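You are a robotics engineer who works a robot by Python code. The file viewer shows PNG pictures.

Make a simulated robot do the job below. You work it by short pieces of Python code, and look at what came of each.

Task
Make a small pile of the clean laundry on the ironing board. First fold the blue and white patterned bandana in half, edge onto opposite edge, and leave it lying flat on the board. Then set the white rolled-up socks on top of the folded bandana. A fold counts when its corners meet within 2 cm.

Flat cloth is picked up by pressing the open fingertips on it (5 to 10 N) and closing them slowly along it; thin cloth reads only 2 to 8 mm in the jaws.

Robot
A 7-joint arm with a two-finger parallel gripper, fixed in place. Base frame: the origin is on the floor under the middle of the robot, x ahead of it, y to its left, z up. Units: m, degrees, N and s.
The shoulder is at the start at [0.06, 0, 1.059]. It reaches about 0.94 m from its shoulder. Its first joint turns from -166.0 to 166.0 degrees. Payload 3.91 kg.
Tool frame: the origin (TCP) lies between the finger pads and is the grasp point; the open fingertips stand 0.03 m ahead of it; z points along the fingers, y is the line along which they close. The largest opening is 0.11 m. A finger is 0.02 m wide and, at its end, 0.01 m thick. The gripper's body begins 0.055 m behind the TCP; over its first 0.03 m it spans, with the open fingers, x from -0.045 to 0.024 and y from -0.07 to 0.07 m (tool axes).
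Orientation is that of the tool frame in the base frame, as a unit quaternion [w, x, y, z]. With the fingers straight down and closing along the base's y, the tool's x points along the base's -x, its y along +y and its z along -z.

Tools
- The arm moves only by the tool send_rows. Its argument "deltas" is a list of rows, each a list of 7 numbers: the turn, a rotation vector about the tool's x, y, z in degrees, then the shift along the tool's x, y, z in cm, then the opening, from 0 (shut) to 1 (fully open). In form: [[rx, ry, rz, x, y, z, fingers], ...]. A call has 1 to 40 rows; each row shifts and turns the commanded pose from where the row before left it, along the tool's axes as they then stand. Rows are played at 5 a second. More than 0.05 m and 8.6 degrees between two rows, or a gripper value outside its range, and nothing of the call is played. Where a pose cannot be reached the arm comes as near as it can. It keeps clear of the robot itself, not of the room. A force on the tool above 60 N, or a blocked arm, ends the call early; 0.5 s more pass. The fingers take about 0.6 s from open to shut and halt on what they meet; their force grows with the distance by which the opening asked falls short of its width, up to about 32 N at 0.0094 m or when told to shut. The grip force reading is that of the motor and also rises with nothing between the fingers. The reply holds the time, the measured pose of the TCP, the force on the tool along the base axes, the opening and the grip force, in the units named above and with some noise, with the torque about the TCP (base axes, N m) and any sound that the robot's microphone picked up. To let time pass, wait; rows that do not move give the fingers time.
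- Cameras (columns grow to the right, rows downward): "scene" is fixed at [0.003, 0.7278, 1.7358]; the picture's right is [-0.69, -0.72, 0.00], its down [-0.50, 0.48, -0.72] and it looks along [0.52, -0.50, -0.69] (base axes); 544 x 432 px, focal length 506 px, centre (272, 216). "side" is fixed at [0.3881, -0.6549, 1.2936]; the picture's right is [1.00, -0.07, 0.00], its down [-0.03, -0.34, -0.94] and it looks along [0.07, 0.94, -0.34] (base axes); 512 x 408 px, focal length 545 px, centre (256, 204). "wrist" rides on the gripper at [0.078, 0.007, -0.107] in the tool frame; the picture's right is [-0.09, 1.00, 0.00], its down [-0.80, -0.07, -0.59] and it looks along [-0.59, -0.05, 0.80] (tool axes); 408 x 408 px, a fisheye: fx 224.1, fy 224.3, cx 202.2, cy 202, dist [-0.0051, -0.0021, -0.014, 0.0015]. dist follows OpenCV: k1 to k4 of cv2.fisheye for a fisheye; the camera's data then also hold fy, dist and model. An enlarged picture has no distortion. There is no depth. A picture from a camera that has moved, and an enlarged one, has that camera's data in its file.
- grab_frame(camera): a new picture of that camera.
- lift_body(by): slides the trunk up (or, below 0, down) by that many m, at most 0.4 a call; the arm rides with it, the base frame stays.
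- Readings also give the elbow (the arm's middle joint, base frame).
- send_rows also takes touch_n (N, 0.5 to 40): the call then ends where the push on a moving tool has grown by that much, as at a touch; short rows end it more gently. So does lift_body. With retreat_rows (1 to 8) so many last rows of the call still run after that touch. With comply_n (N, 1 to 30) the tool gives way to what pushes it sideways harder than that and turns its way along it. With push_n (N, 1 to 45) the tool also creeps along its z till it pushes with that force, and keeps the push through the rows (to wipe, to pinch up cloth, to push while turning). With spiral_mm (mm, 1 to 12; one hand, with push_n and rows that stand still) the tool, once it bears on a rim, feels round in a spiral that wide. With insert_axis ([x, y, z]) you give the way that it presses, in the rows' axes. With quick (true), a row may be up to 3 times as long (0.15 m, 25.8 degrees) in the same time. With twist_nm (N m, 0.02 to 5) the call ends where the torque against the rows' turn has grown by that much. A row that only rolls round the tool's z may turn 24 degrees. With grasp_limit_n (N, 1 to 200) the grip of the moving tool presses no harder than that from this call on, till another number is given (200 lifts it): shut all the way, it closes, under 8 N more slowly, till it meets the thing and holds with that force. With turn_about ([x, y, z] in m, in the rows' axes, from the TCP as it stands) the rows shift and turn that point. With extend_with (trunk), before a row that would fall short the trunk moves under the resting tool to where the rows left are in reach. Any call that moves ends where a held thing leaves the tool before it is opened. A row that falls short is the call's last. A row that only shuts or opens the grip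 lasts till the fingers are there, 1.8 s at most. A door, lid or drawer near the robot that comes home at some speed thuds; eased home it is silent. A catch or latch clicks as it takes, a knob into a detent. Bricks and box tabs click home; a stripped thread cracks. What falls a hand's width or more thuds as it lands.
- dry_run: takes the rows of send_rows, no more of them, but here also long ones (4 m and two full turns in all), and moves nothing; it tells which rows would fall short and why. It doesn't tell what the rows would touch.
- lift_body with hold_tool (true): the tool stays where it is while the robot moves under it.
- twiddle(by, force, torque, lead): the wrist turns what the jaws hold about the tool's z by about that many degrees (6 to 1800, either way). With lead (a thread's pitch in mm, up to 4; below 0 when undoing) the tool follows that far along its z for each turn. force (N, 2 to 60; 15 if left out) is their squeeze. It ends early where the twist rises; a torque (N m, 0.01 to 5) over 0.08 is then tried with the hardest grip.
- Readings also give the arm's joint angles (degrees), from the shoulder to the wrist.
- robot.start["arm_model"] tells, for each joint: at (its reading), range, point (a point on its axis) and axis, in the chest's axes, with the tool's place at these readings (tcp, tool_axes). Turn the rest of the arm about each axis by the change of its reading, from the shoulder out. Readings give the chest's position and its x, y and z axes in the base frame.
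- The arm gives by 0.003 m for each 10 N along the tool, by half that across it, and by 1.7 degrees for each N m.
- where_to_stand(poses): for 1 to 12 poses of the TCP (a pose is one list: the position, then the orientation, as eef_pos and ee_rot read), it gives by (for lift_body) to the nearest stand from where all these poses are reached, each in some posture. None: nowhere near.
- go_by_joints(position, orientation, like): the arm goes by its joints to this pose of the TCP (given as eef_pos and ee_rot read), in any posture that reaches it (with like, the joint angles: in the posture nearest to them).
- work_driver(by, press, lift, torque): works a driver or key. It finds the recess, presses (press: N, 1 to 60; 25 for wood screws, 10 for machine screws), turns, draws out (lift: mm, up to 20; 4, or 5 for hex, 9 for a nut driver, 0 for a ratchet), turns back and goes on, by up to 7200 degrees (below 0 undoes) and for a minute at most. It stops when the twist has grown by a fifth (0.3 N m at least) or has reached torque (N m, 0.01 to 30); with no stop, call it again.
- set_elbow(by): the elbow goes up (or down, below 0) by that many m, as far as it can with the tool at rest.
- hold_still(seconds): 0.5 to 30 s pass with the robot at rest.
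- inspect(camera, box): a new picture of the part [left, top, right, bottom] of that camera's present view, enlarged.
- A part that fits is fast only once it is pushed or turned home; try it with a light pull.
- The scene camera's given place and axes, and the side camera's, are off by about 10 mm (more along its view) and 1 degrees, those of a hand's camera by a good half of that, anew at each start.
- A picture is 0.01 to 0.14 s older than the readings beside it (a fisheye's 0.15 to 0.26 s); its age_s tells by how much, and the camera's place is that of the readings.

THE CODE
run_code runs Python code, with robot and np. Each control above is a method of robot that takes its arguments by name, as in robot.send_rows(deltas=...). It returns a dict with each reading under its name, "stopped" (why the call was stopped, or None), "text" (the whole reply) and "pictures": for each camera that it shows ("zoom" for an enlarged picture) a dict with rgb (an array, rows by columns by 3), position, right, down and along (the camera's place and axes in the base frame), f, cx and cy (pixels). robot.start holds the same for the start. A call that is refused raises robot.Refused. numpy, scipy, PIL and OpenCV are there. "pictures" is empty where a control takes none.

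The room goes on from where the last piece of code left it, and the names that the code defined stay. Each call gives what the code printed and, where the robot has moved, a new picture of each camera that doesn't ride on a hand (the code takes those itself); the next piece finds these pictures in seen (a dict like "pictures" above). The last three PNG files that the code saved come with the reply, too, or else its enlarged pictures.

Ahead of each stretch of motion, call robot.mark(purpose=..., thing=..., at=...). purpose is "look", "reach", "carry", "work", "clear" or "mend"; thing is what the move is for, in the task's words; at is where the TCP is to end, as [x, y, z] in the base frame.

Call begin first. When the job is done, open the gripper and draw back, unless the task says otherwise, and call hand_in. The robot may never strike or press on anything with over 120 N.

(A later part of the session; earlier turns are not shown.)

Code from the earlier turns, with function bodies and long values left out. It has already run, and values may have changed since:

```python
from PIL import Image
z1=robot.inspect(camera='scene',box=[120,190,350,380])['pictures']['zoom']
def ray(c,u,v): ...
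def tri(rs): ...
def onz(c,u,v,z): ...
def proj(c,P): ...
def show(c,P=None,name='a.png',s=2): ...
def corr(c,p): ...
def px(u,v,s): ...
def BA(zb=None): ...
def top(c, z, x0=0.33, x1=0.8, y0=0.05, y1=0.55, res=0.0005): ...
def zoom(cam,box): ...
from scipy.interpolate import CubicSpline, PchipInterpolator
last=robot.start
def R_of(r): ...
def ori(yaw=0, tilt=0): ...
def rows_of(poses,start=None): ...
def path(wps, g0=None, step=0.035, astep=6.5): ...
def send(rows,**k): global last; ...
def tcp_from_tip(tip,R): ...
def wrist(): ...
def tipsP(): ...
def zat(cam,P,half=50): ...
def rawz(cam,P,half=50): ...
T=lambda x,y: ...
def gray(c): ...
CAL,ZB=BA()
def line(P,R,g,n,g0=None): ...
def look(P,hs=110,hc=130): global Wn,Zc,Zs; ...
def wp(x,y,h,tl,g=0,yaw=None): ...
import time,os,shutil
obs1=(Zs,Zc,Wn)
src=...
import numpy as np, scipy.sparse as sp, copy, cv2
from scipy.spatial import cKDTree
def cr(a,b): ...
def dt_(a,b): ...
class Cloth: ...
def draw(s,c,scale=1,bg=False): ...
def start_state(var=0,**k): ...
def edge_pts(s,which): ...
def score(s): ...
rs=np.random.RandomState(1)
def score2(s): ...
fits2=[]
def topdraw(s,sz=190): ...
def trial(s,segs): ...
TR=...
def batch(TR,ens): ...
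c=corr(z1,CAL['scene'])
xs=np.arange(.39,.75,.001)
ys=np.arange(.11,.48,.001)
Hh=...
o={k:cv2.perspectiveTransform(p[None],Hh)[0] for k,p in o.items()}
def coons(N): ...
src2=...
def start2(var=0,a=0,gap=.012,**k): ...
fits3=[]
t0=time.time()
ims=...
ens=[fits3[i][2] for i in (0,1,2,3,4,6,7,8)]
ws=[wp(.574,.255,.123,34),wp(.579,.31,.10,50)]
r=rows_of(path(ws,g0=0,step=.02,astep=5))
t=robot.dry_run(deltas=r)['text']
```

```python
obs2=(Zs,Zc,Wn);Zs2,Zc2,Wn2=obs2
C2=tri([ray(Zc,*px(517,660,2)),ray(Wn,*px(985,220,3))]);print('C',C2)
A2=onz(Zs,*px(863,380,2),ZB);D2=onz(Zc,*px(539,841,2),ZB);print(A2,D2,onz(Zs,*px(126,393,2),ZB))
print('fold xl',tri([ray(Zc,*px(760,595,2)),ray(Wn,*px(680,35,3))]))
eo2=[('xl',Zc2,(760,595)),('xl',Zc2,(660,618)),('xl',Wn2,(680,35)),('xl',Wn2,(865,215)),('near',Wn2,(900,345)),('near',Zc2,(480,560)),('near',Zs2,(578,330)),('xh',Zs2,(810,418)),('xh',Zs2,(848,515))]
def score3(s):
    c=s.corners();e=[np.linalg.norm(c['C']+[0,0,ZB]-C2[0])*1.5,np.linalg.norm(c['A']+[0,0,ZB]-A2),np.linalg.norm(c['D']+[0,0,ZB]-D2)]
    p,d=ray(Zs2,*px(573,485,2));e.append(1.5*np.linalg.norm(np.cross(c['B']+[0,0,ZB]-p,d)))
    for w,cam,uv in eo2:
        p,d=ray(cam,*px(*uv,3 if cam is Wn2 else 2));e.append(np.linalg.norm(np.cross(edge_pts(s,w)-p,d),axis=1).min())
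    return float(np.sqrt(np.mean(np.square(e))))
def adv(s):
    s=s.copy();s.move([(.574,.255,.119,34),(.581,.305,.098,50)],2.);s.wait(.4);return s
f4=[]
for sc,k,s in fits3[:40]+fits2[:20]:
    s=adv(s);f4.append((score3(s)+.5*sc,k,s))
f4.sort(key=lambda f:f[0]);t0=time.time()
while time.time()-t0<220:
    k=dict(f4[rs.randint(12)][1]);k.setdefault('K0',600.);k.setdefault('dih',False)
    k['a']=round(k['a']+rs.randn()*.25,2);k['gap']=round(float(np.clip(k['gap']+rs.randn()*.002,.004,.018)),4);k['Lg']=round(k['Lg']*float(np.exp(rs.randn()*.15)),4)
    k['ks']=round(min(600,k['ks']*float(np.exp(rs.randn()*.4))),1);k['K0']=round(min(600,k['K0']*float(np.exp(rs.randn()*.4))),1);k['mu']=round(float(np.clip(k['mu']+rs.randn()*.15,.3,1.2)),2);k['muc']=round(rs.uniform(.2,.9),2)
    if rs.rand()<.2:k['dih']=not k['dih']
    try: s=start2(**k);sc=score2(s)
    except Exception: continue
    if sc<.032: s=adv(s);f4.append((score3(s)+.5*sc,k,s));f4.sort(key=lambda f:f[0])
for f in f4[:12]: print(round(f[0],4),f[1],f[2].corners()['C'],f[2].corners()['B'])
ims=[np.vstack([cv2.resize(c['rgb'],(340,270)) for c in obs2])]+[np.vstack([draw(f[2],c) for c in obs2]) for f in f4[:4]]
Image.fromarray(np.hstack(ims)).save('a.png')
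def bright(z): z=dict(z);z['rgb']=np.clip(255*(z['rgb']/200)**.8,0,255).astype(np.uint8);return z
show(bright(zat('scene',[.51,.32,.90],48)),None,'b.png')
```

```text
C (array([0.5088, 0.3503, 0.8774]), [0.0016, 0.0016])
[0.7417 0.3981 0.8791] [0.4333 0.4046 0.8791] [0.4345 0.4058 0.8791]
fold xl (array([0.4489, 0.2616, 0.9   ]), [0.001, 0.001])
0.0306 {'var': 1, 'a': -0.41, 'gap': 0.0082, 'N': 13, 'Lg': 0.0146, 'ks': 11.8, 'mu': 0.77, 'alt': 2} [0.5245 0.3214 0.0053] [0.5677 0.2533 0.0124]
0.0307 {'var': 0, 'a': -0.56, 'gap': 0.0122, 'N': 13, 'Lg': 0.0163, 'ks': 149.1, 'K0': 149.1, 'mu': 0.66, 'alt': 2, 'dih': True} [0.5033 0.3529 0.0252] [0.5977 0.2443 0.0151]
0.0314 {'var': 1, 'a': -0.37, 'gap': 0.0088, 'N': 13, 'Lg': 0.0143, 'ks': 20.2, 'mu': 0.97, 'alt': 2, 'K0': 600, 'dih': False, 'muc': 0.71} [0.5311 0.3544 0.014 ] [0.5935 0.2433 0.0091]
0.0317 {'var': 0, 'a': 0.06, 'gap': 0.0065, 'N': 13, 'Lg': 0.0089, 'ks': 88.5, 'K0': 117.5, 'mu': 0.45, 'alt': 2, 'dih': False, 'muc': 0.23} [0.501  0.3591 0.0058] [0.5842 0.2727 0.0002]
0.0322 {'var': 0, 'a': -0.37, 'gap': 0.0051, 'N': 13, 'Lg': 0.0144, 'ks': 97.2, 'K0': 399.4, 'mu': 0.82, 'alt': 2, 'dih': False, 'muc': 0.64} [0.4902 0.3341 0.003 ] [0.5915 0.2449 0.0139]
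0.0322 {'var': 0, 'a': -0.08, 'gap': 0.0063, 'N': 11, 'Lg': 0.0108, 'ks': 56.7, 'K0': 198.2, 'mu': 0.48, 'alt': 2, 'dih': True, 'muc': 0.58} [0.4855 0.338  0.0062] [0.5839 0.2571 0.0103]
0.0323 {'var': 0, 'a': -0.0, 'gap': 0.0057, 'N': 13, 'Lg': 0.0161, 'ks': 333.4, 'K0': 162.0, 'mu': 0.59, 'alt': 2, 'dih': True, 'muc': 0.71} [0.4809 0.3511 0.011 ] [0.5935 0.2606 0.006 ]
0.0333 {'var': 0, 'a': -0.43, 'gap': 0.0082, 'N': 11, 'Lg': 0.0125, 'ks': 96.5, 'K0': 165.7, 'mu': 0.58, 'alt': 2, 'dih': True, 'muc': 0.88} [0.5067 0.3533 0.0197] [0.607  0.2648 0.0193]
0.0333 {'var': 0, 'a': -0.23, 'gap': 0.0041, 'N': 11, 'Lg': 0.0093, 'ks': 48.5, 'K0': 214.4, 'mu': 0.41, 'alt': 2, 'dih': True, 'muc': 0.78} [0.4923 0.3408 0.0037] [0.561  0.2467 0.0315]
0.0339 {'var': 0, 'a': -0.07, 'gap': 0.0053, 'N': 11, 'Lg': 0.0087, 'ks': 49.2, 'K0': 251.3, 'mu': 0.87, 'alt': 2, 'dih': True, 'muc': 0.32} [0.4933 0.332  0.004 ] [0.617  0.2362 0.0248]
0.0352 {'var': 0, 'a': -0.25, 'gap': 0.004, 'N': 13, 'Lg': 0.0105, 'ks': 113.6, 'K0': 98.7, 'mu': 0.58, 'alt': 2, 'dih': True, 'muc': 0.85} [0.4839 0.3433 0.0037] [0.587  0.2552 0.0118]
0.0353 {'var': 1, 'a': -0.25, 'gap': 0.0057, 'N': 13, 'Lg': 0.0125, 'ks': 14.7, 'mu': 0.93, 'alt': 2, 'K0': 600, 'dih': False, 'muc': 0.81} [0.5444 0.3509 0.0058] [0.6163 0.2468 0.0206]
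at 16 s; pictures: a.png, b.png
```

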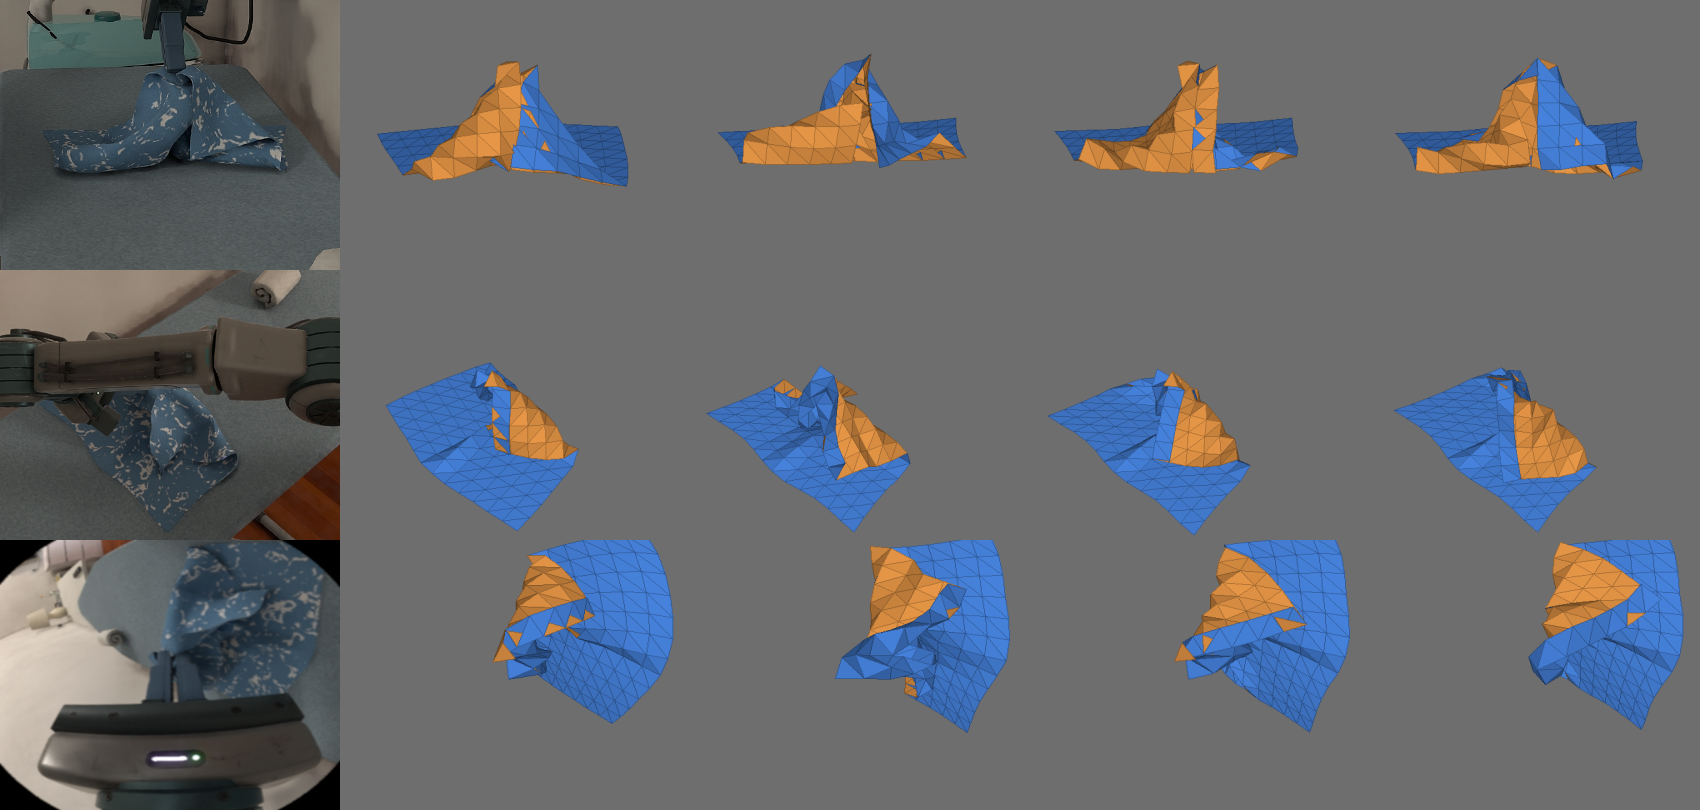

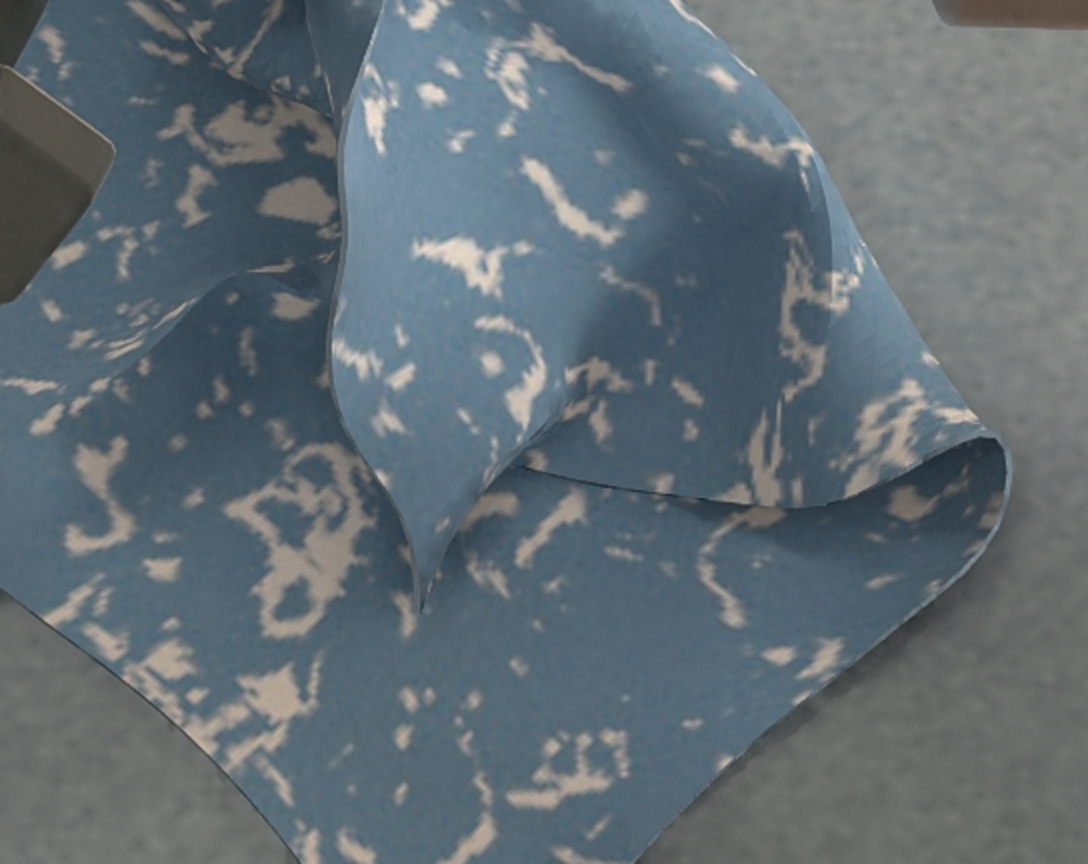

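```python
ens=[f[2] for f in f4 if f[1].get('dih')][:6]+[f4[3][2],f4[4][2]]
E=(.585,.385,.012,35)
TR={'arc':[([(.584,.355,.065,42),E],1.5)],
'line':[([E],1.5)],
'fwd':[([(.584,.375,.085,35),E],1.8)],
'downfwd':[([(.58,.335,.035,48),E],1.8)],
'x-':[([(.555,.355,.06,42),(.55,.375,.025,38),E],2)],
'x--':[([(.555,.335,.055,45),(.53,.35,.025,42),E],2.2)],
'quick':[([(.584,.355,.065,42),E],.45)],
'yaw-':[([(.58,.355,.065,38,-15),(.585,.385,.012,30,-15)],1.5)],
'yaw+':[([(.58,.355,.065,48,20),(.585,.385,.012,45,25)],1.5)],
'over':[([(.584,.37,.065,38),(.585,.405,.02,28),E],2)]}
batch(TR,ens)
```

```text
arc [(6, 18), (2, 18), (5, 18), (6, 14), (3, 17), (6, 11), (6, 21), (4, 17)]
line [(10, 18), (6, 18), (4, 17), (7, 20), (9, 21), (5, 13), (3, 19), (4, 19)]
fwd [(3, 8), (2, 17), (4, 15), (9, 13), (7, 18), (6, 13), (4, 19), (3, 15)]
downfwd [(9, 17), (2, 13), (4, 11), (4, 17), (6, 22), (4, 17), (5, 19), (4, 21)]
x- [(4, 20), (7, 20), (1, 19), (6, 14), (3, 21), (3, 15), (4, 18), (3, 18)]
x-- [(3, 20), (5, 19), (7, 21), (5, 15), (4, 23), (2, 17), (2, 19), (4, 18)]
quick [(3, 12), (2, 18), (4, 15), (7, 15), (3, 17), (6, 9), (5, 20), (3, 19)]
yaw- [(3, 20), (5, 16), (4, 15), (5, 19), (3, 22), (4, 15), (4, 21), (6, 18)]
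yaw+ [(3, 17), (2, 15), (4, 4), (6, 18), (2, 19), (8, 17), (6, 16), (3, 17)]
over [(3, 14), (1, 20), (6, 10), (9, 13), (2, 15), (8, 9), (2, 19), (3, 16)]
at 16 s; pictures: a.png, b.png
```

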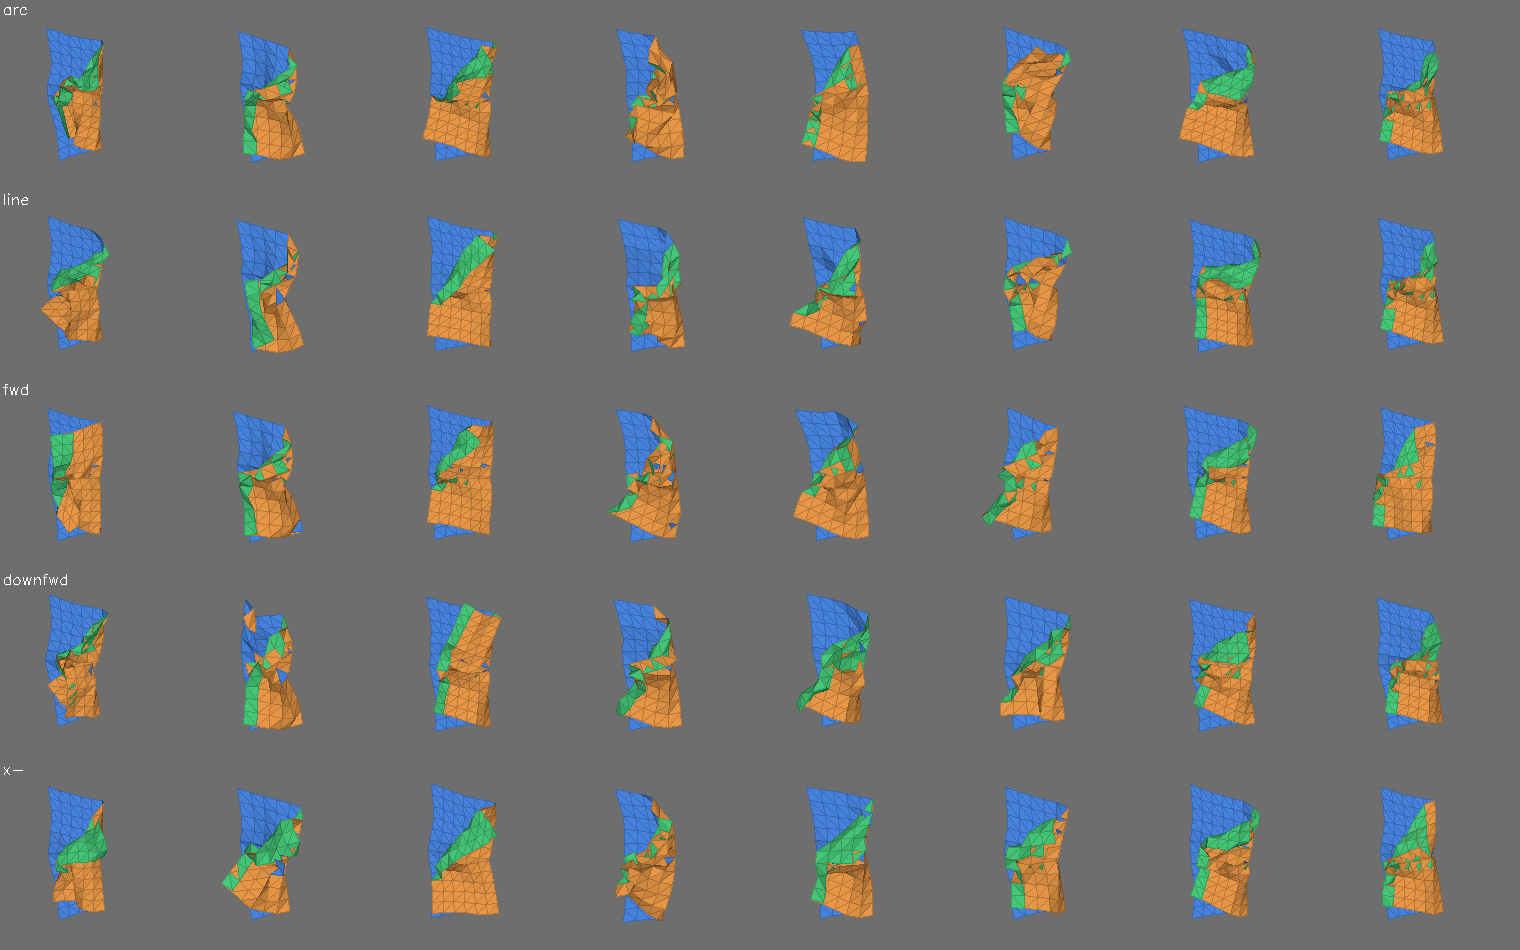

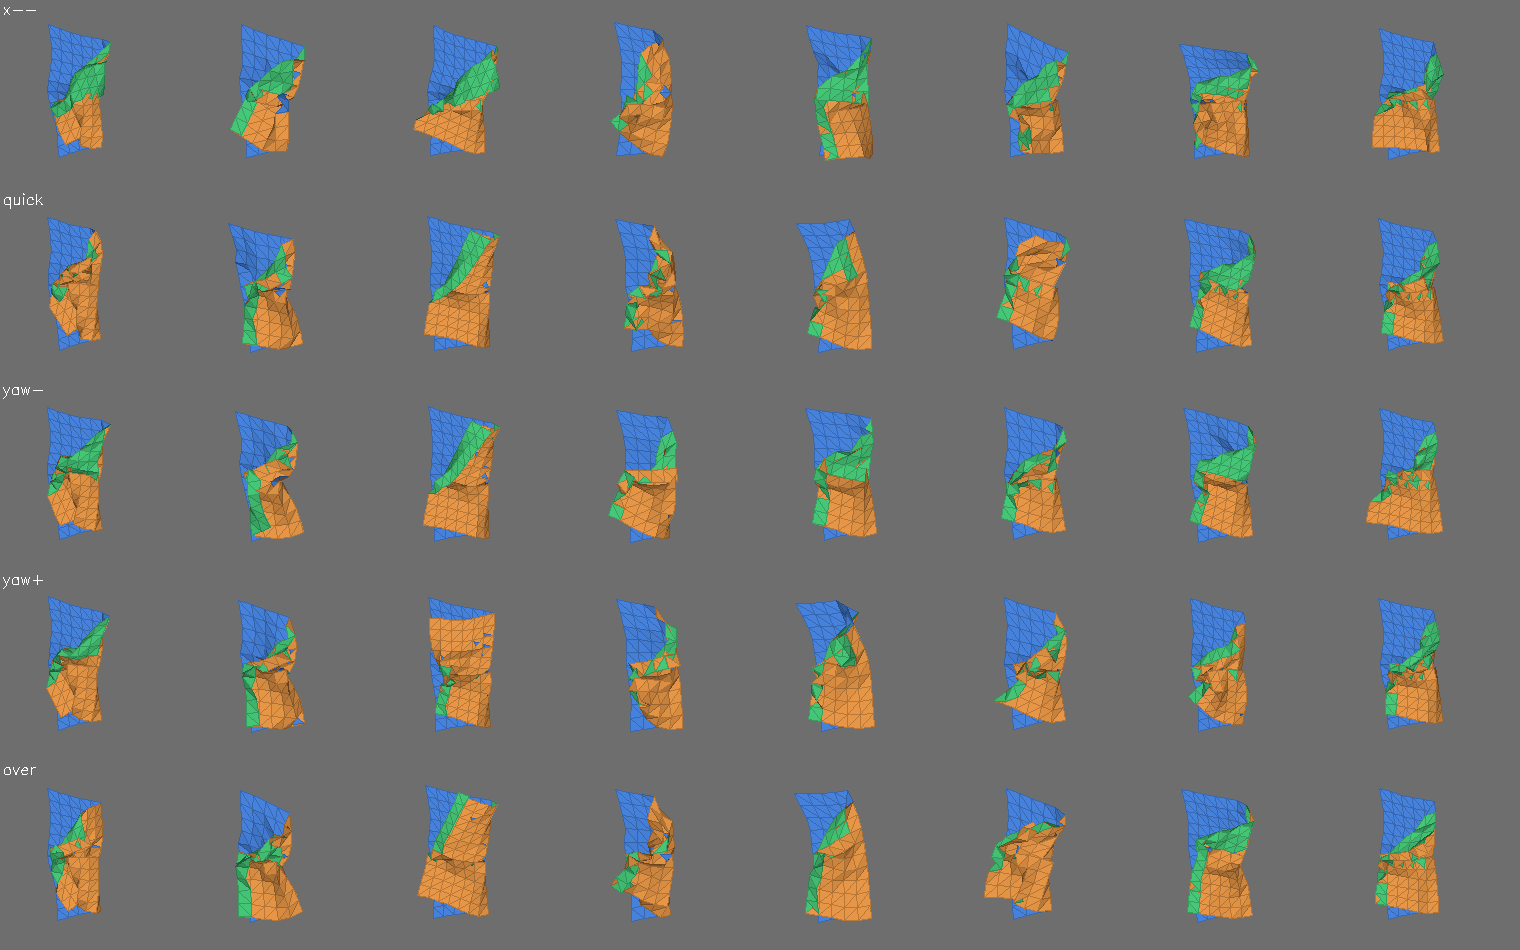

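```python
ws=[wp(.578,.348,.068,44),wp(.579,.372,.024,38)]
r=rows_of(path(ws,g0=0,step=.016,astep=5));t=robot.dry_run(deltas=r)['text'];print(t)
if 'every row' in t:
    robot.mark(purpose='work',thing='blue and white patterned bandana',at=[float(v) for v in ws[-1][0]])
    send(r);print(last['joint angles'],last['elbow'])
    look([.57,.30,ZB+.02],100,115)
```

```text
every row is in reach
{'stopped': None, 'clock': 17.8, 'eef_pos': [0.5784, 0.3909, 0.9267], 'ee_rot': [-0.006, 0.006, 0.946, -0.325], 'force': [0.6, -0.3, 0.8], 'wrist_torque': [0.0, 0.01, 0.0], 'grip_width': 0.0028, 'finger_force': 4.6}
[-46.8, 82.7, -22.0, 11.1, -6.9, 112.7, 38.3] [0.33, 0.2678, 1.072]
at 18 s; pictures: scene, side, a.png, b.png, c.png
```

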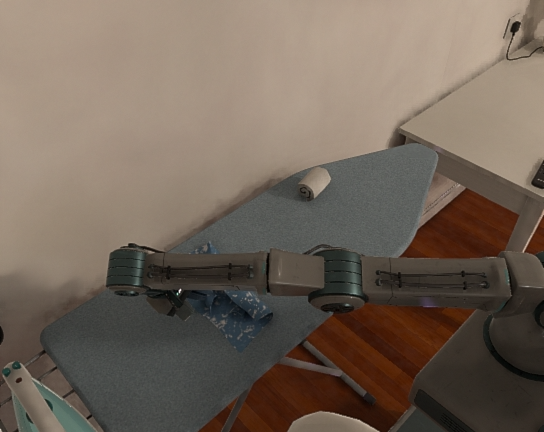

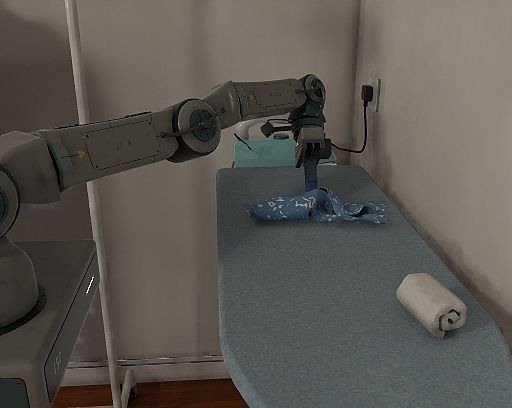

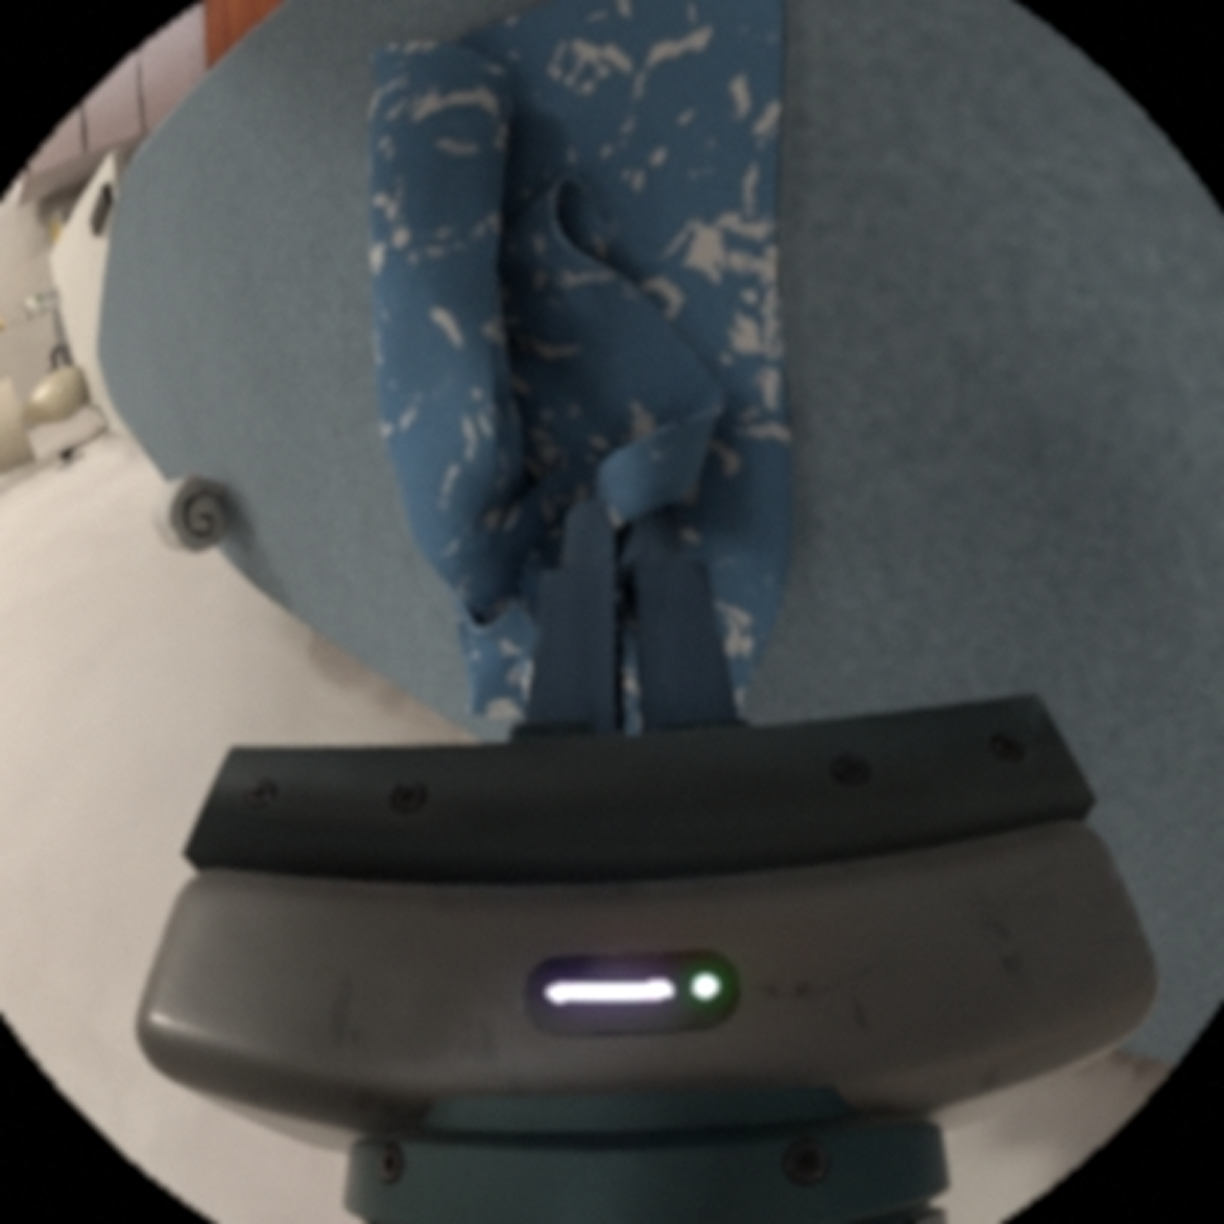

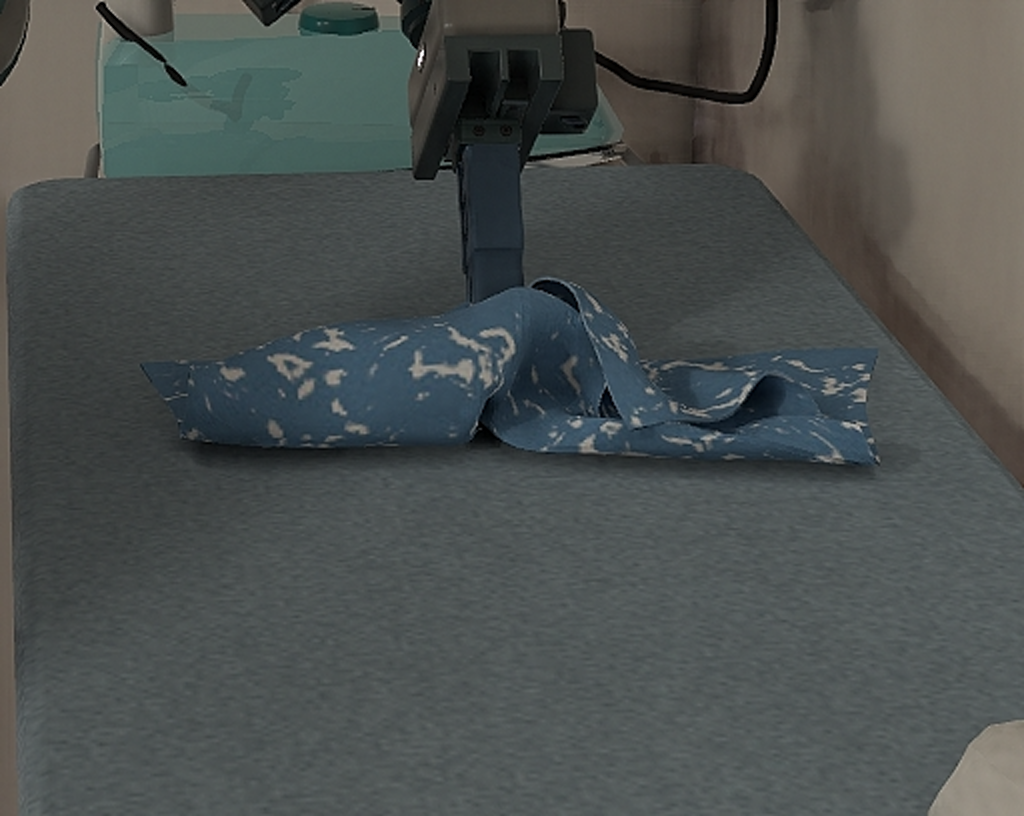

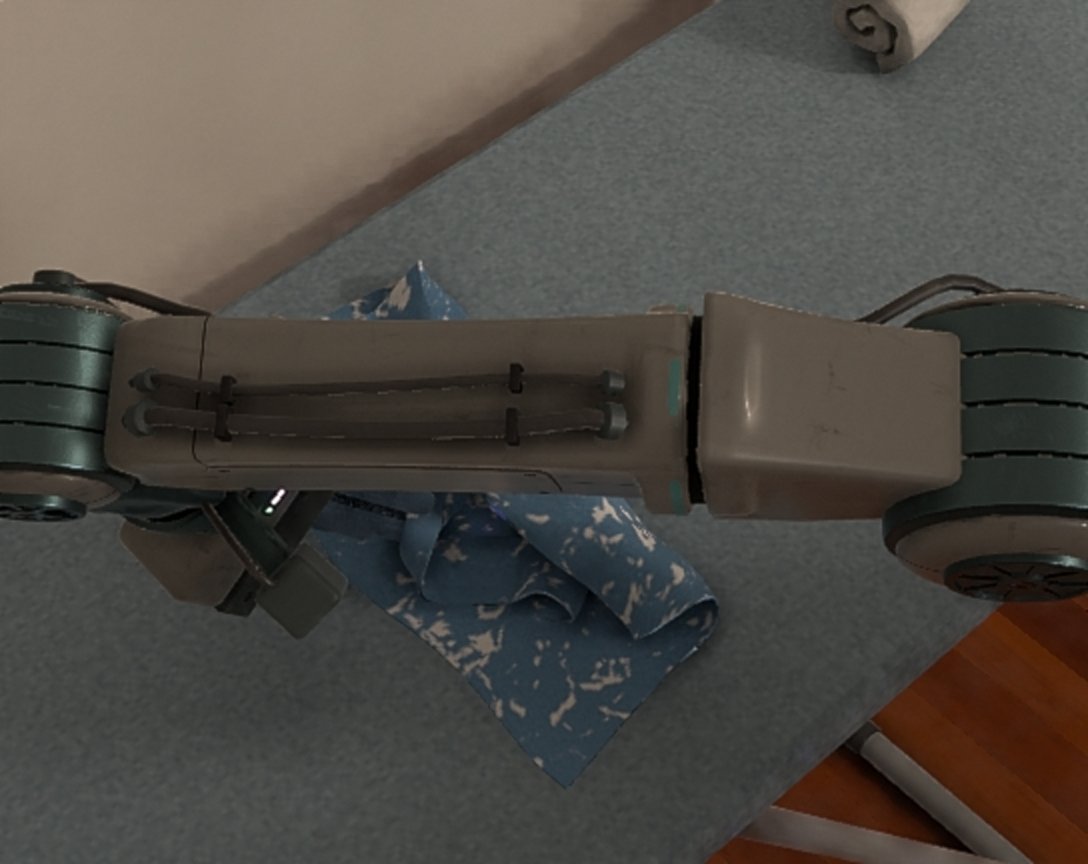

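```python
obs3=(Zs,Zc,Wn)
zc3=zat('scene',[.50,.345,.89],46);show(bright(zc3),None,'a.png')
zw=robot.inspect(camera='wrist',box=[115,5,275,165])['pictures']['zoom'];show(bright(zw),None,'b.png',2.5)
zs3=zat('side',[.64,.32,.90],45);show(bright(zs3),None,'c.png')
print('loop',tri([ray(Zc,*px(572,622,2)),ray(Wn,*px(565,180,3))]),'edge',tri([ray(Zc,*px(422,597,2)),ray(Wn,*px(722,400,3))]),'roll',tri([ray(Zc,*px(637,638,2)),ray(Wn,*px(505,70,3))]))
print('M2',tri([ray(Zc,*px(420,261,2)),ray(Zs,*px(880,463,2))]))
```

```text
loop (array([0.4932, 0.3494, 0.883 ]), [0.0017, 0.0017]) edge (array([0.5429, 0.392 , 0.8906]), [0.0007, 0.0007]) roll (array([0.4631, 0.3387, 0.8893]), [0.0002, 0.0002])
M2 (array([0.7028, 0.2661, 0.8869]), [0.0012, 0.0012])
at 18 s; pictures: a.png, b.png, c.png
```

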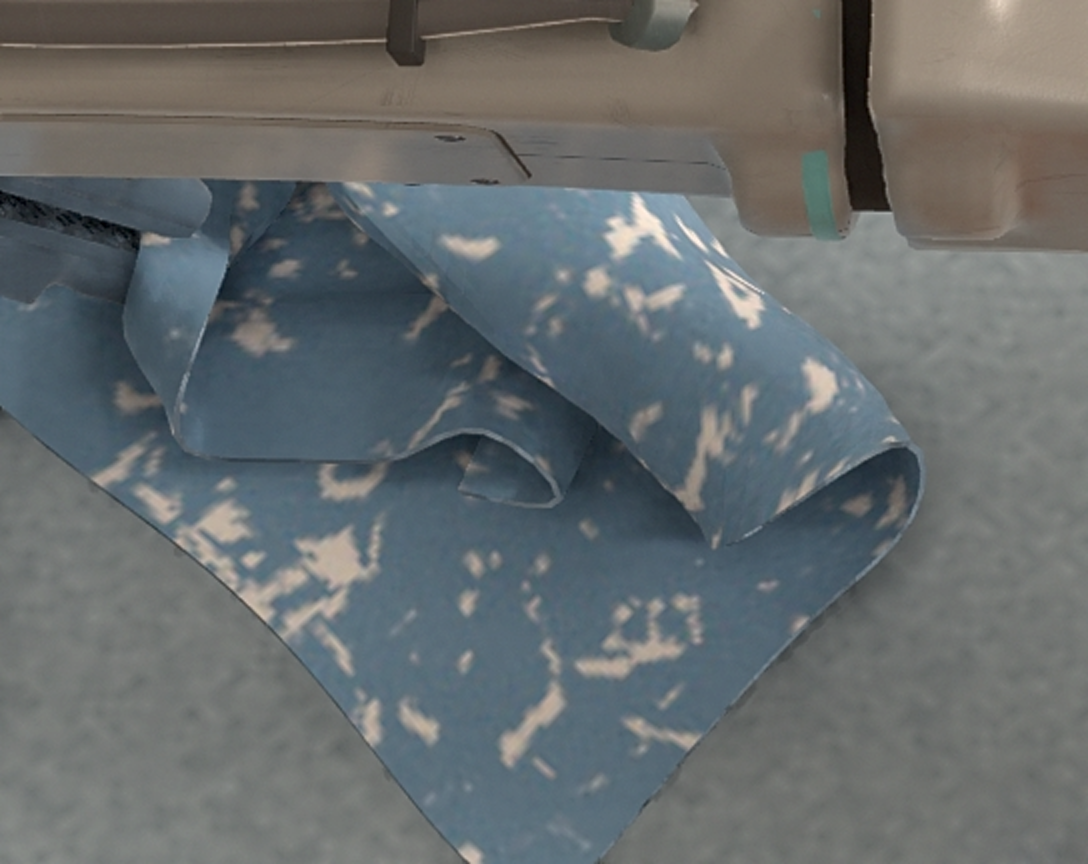

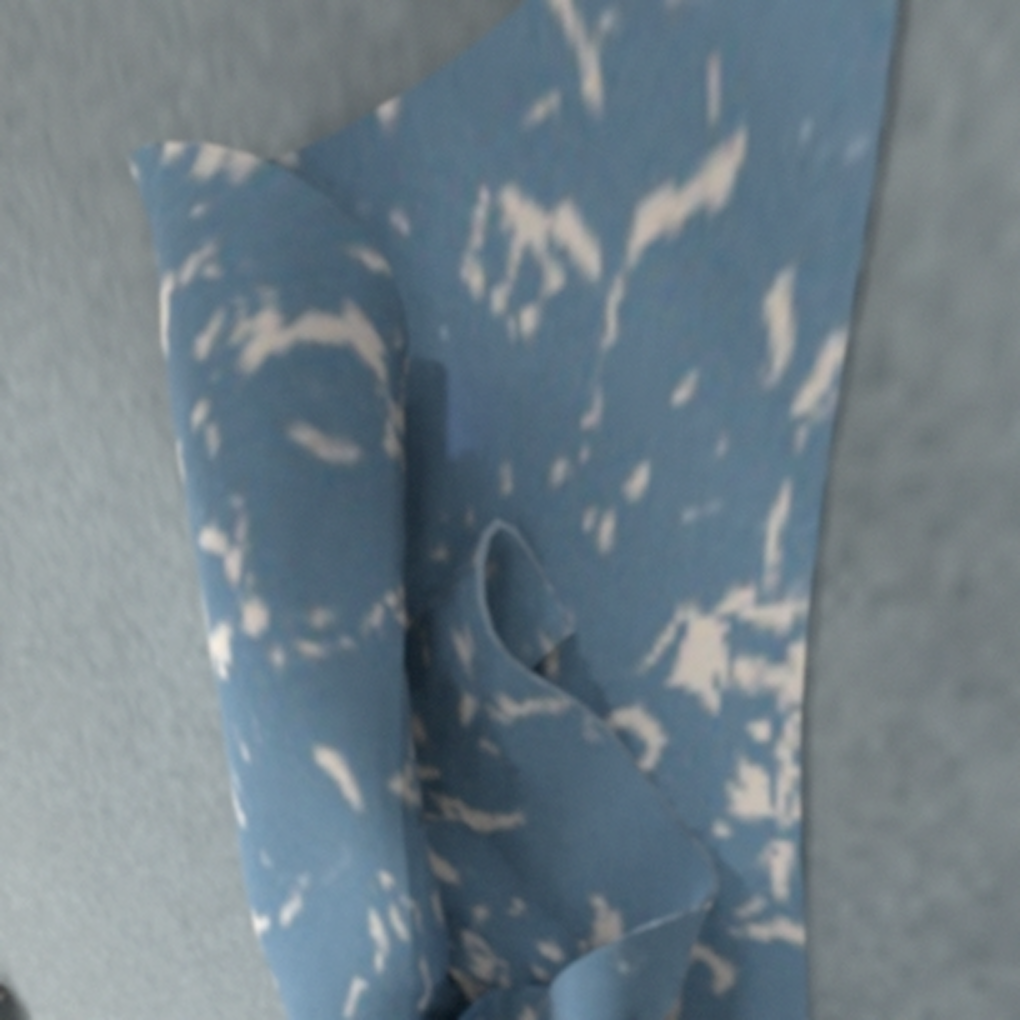

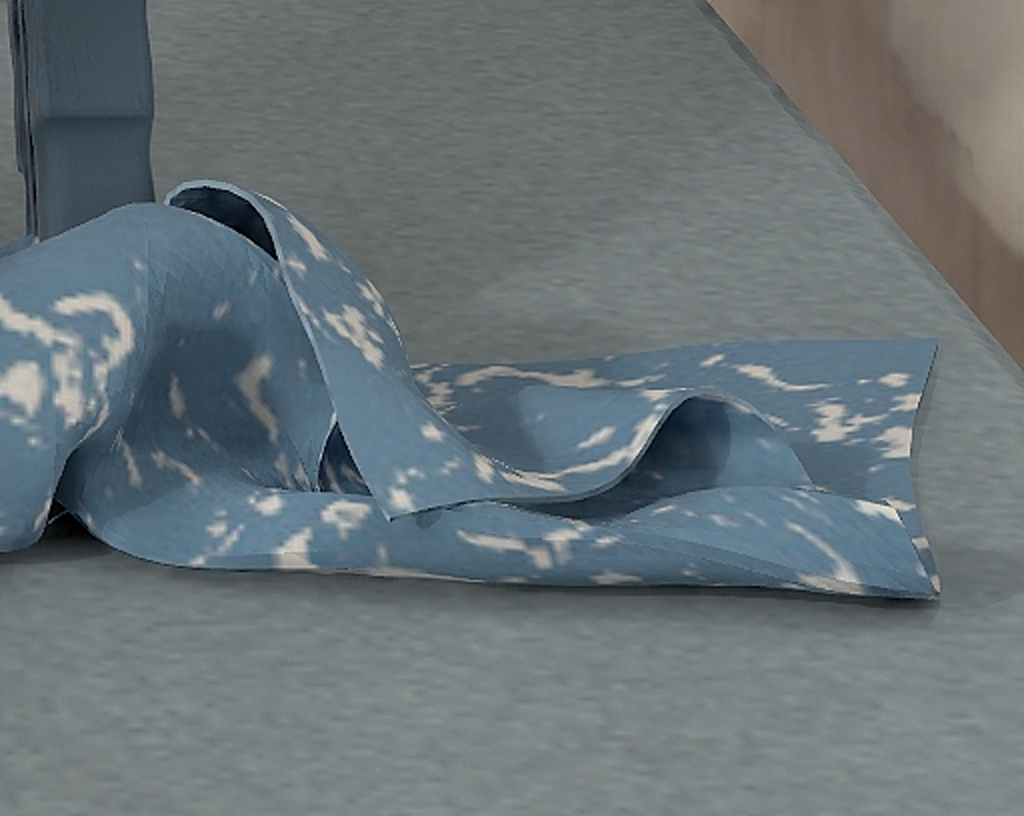

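```python
Base=Cloth
class Cloth2(Base):
    def __init__(s,**k):
        Base.__init__(s,**k);n=len(s.x);nt=len(s.T)
        Tm=sp.csr_matrix((np.full(3*nt,1/3),s.T.ravel(),np.arange(nt+1)*3),shape=(nt,n));s.Tm=Tm
        E=np.stack([s.D.indices[0::2],s.D.indices[1::2]],1)
        s.SI=np.vstack([np.stack([np.arange(n)]*2,1),E]);s.sij=s.ij[s.SI].mean(1)
        s.keys=np.zeros(0,int);s.sgn=np.zeros(0);s.anc=np.zeros((0,3));s.sg=None;s.C=None;s.guide=None
    def pairs(s):
        S=s.x[s.SI].mean(1);M=cKDTree(S).sparse_distance_matrix(cKDTree(s.Tm@s.x),s.h*.8,output_type='ndarray')
        i,t=M['i'],M['j'];k=np.abs(s.sij[i]-s.tij[t]).max(1)>1.2;i,t=i[k],t[k]
        a,b,c=s.x[s.T[t].T];n=cr(b-a,c-a);A=np.sqrt(dt_(n,n));n/=A[:,None];p=S[i]
        w0=dt_(cr(b-p,c-p),n)/A;w1=dt_(cr(c-p,a-p),n)/A;w=np.stack([w0,w1,1-w0-w1],1);d=dt_(p-a,n)
        k=np.nonzero((w.min(1)>-.04)&(abs(d)<.007))[0] if len(i) else np.zeros(0,int)
        if not len(k): s.C=None;s.keys=np.zeros(0,int);return
        key=i[k]*10000+t[k];od=np.argsort(key);k=k[od];key=key[od];i,t,w,d,n=i[k],t[k],w[k],d[k],n[k];m=len(i)
        sg=np.sign(d);anc=np.zeros((m,3))
        if len(s.keys):
            j=np.minimum(np.searchsorted(s.keys,key),len(s.keys)-1);ok=s.keys[j]==key;anc[ok]=s.anc[j[ok]];ok&=abs(d)<.002;sg[ok]=s.sgn[j[ok]]
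        s.keys,s.sgn,s.anc=key,sg,anc;s.n=n*sg[:,None]
        s.C=sp.csr_matrix((np.c_[np.full((m,2),.5),-w].ravel(),np.c_[s.SI[i],s.T[t]].ravel(),np.arange(m+1)*5),shape=(m,len(s.x)));s.CT=s.C.T
    def run(s,pins):
        dt=s.dt;x=s.x;v=s.v
        for k,P in enumerate(pins):
            if k%12==0:s.pairs()
            d=s.D@x;l=np.sqrt(dt_(d,d));d/=l[:,None]
            f=-(s.DT@(d*(s.K*(l-s.l0)+.05*dt_(s.D@v,d))[:,None]))+((s.bend()-s.Q@(.01*v)) if s.dih else -(s.Q@(x+.01*v)))
            if s.C is not None:
                g=dt_(s.C@x,s.n);u=s.C@v;un=dt_(u,s.n);fn=np.where(g<.003,np.maximum(20*(.003-g)-.02*un,0),0)
                ut=u-un[:,None]*s.n;s.anc+=ut*dt;ft=20*s.anc+.01*ut;q=np.minimum(1,s.muc*fn/(np.sqrt(dt_(ft,ft))+1e-12))[:,None];s.anc*=q
                f+=s.CT@(fn[:,None]*s.n-ft*q)
            if s.guide is not None: f+=s.guide(x)
            v+=f*(dt/s.m);v[:,2]-=9.81*dt;v*=1-s.damp*dt
            j=np.maximum(-x[:,2]/dt-v[:,2],0);v[:,2]+=j
            v[:,:2]*=np.maximum(0,1-s.mu*j/(np.hypot(v[:,0],v[:,1])+1e-12))[:,None]
            if len(s.pin): v[s.pin]=(P-x[s.pin])/dt
            x+=v*dt
Cloth=Cloth2
Zs3,Zc3,Wn3=obs3
eo3=[('xl',Zc3,(718,600)),('xl',Zc3,(637,638)),('xl',Wn3,(505,70)),('xl',Wn3,(375,50)),('near',Wn3,(722,400)),('near',Zc3,(422,597)),('near',Zs3,(555,280)),('xh',Zs3,(770,376)),('xh',Zs3,(880,463)),('xh',Zc3,(420,261))]
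def score4(s):
    c=s.corners();e=[np.linalg.norm(c['C']-[.507,.36,0])*1.5,np.linalg.norm(c['A']+[0,0,ZB]-A2),np.linalg.norm(c['D']+[0,0,ZB]-D2)]
    p,d=ray(Zs3,*px(632,429,2));e.append(1.5*np.linalg.norm(np.cross(c['B']+[0,0,ZB]-p,d)))
    for w,cam,uv in eo3:
        p,d=ray(cam,*px(*uv,3 if cam is Wn3 else 2));e.append(np.linalg.norm(np.cross(edge_pts(s,w)-p,d),axis=1).min())
    return float(np.sqrt(np.mean(np.square(e))))
def full(k):
    s1=start2(**k);a=score2(s1)
    if not a<.03: return None
    s2=adv(s1);b=score3(s2)
    if not b<.028: return None
    s3=s2.copy();s3.move([(.578,.345,.065,44),(.578,.369,.021,38)],1.3);s3.wait(.3);c=score4(s3)
    return (.4*a+b+c,k,s3,s2,s1,(a,b,c))
def mutate(k,rs):
    k=dict(k);k.setdefault('K0',600.);k.setdefault('dih',False)
    k['a']=round(k['a']+rs.randn()*.25,2);k['gap']=round(float(np.clip(k['gap']+rs.randn()*.002,.004,.016)),4);k['Lg']=round(float(np.clip(k['Lg']*np.exp(rs.randn()*.15),.01,.03)),4)
    k['ks']=round(min(500,k['ks']*float(np.exp(rs.randn()*.5))),1);k['K0']=round(min(500,k['K0']*float(np.exp(rs.randn()*.4))),1);k['mu']=round(float(np.clip(k['mu']+rs.randn()*.15,.4,1.3)),2);k['muc']=round(rs.uniform(.6,1.3),2)
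    if rs.rand()<.2:k['dih']=not k['dih']
    if rs.rand()<.2:k['N']=int(rs.choice([11,13,15]))
    if rs.rand()<.15:k['var']=int(rs.randint(3))
    return k
f5=[];t0=time.time();n=0
while time.time()-t0<280:
    k=mutate(f4[rs.randint(20)][1] if len(f5)<15 else f5[rs.randint(8)][1],rs);n+=1
    try: r=full(k)
    except ValueError as e: continue
    if r: f5.append(r);f5.sort(key=lambda f:f[0])
print(n,len(f5))
def rep():
    for f in f5[:10]: print(round(f[0],4),np.array(f[5]),f[1])
    ims=[np.vstack([cv2.resize(c['rgb'],(340,270)) for c in obs3])]+[np.vstack([draw(f[2],c) for c in obs3]) for f in f5[:4]]
    Image.fromarray(np.hstack(ims)).save('a.png')
rep()
```

```text
171 32
0.044 [0.027  0.0177 0.0155] {'var': 0, 'a': 0.12, 'gap': 0.004, 'N': 11, 'Lg': 0.01, 'ks': 61.7, 'K0': 161.4, 'mu': 0.83, 'alt': 2, 'dih': False, 'muc': 0.69}
0.045 [0.0262 0.0175 0.0171] {'var': 0, 'a': 0.06, 'gap': 0.0041, 'N': 11, 'Lg': 0.01, 'ks': 36.3, 'K0': 118.3, 'mu': 0.86, 'alt': 2, 'dih': False, 'muc': 0.99}
0.0455 [0.0238 0.0151 0.0209] {'var': 0, 'a': -0.12, 'gap': 0.004, 'N': 13, 'Lg': 0.0132, 'ks': 220.2, 'K0': 154.3, 'mu': 0.69, 'alt': 2, 'dih': True, 'muc': 0.77}
0.0475 [0.0243 0.0188 0.019 ] {'var': 0, 'a': 0.1, 'gap': 0.0071, 'N': 13, 'Lg': 0.0171, 'ks': 173.9, 'K0': 221.1, 'mu': 0.92, 'alt': 2, 'dih': False, 'muc': 0.97}
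0.0478 [0.0297 0.017  0.0189] {'var': 0, 'a': 0.1, 'gap': 0.0045, 'N': 13, 'Lg': 0.0114, 'ks': 113.0, 'K0': 185.0, 'mu': 0.83, 'alt': 2, 'dih': False, 'muc': 1.07}
0.0487 [0.0257 0.022  0.0165] {'var': 0, 'a': 0.12, 'gap': 0.004, 'N': 11, 'Lg': 0.01, 'ks': 24.7, 'K0': 189.1, 'mu': 0.6, 'alt': 2, 'dih': False, 'muc': 1.26}
0.049 [0.023  0.0204 0.0194] {'var': 0, 'a': -0.1, 'gap': 0.004, 'N': 13, 'Lg': 0.0168, 'ks': 226.2, 'K0': 97.6, 'mu': 0.64, 'alt': 2, 'dih': True, 'muc': 1.26}
0.0499 [0.0242 0.0178 0.0224] {'var': 0, 'a': 0.11, 'gap': 0.0047, 'N': 13, 'Lg': 0.0177, 'ks': 358.3, 'K0': 165.6, 'mu': 0.63, 'alt': 2, 'dih': False, 'muc': 0.67}
0.0499 [0.022  0.018  0.0232] {'var': 1, 'a': -0.45, 'gap': 0.006, 'N': 13, 'Lg': 0.0149, 'ks': 10.7, 'mu': 0.71, 'alt': 2, 'K0': 467.4, 'dih': False, 'muc': 0.8}
0.0513 [0.0287 0.0161 0.0237] {'var': 0, 'a': 0.21, 'gap': 0.0052, 'N': 11, 'Lg': 0.01, 'ks': 62.3, 'K0': 443.5, 'mu': 0.78, 'alt': 2, 'dih': False, 'muc': 1.28}
at 18 s; pictures: a.png
```

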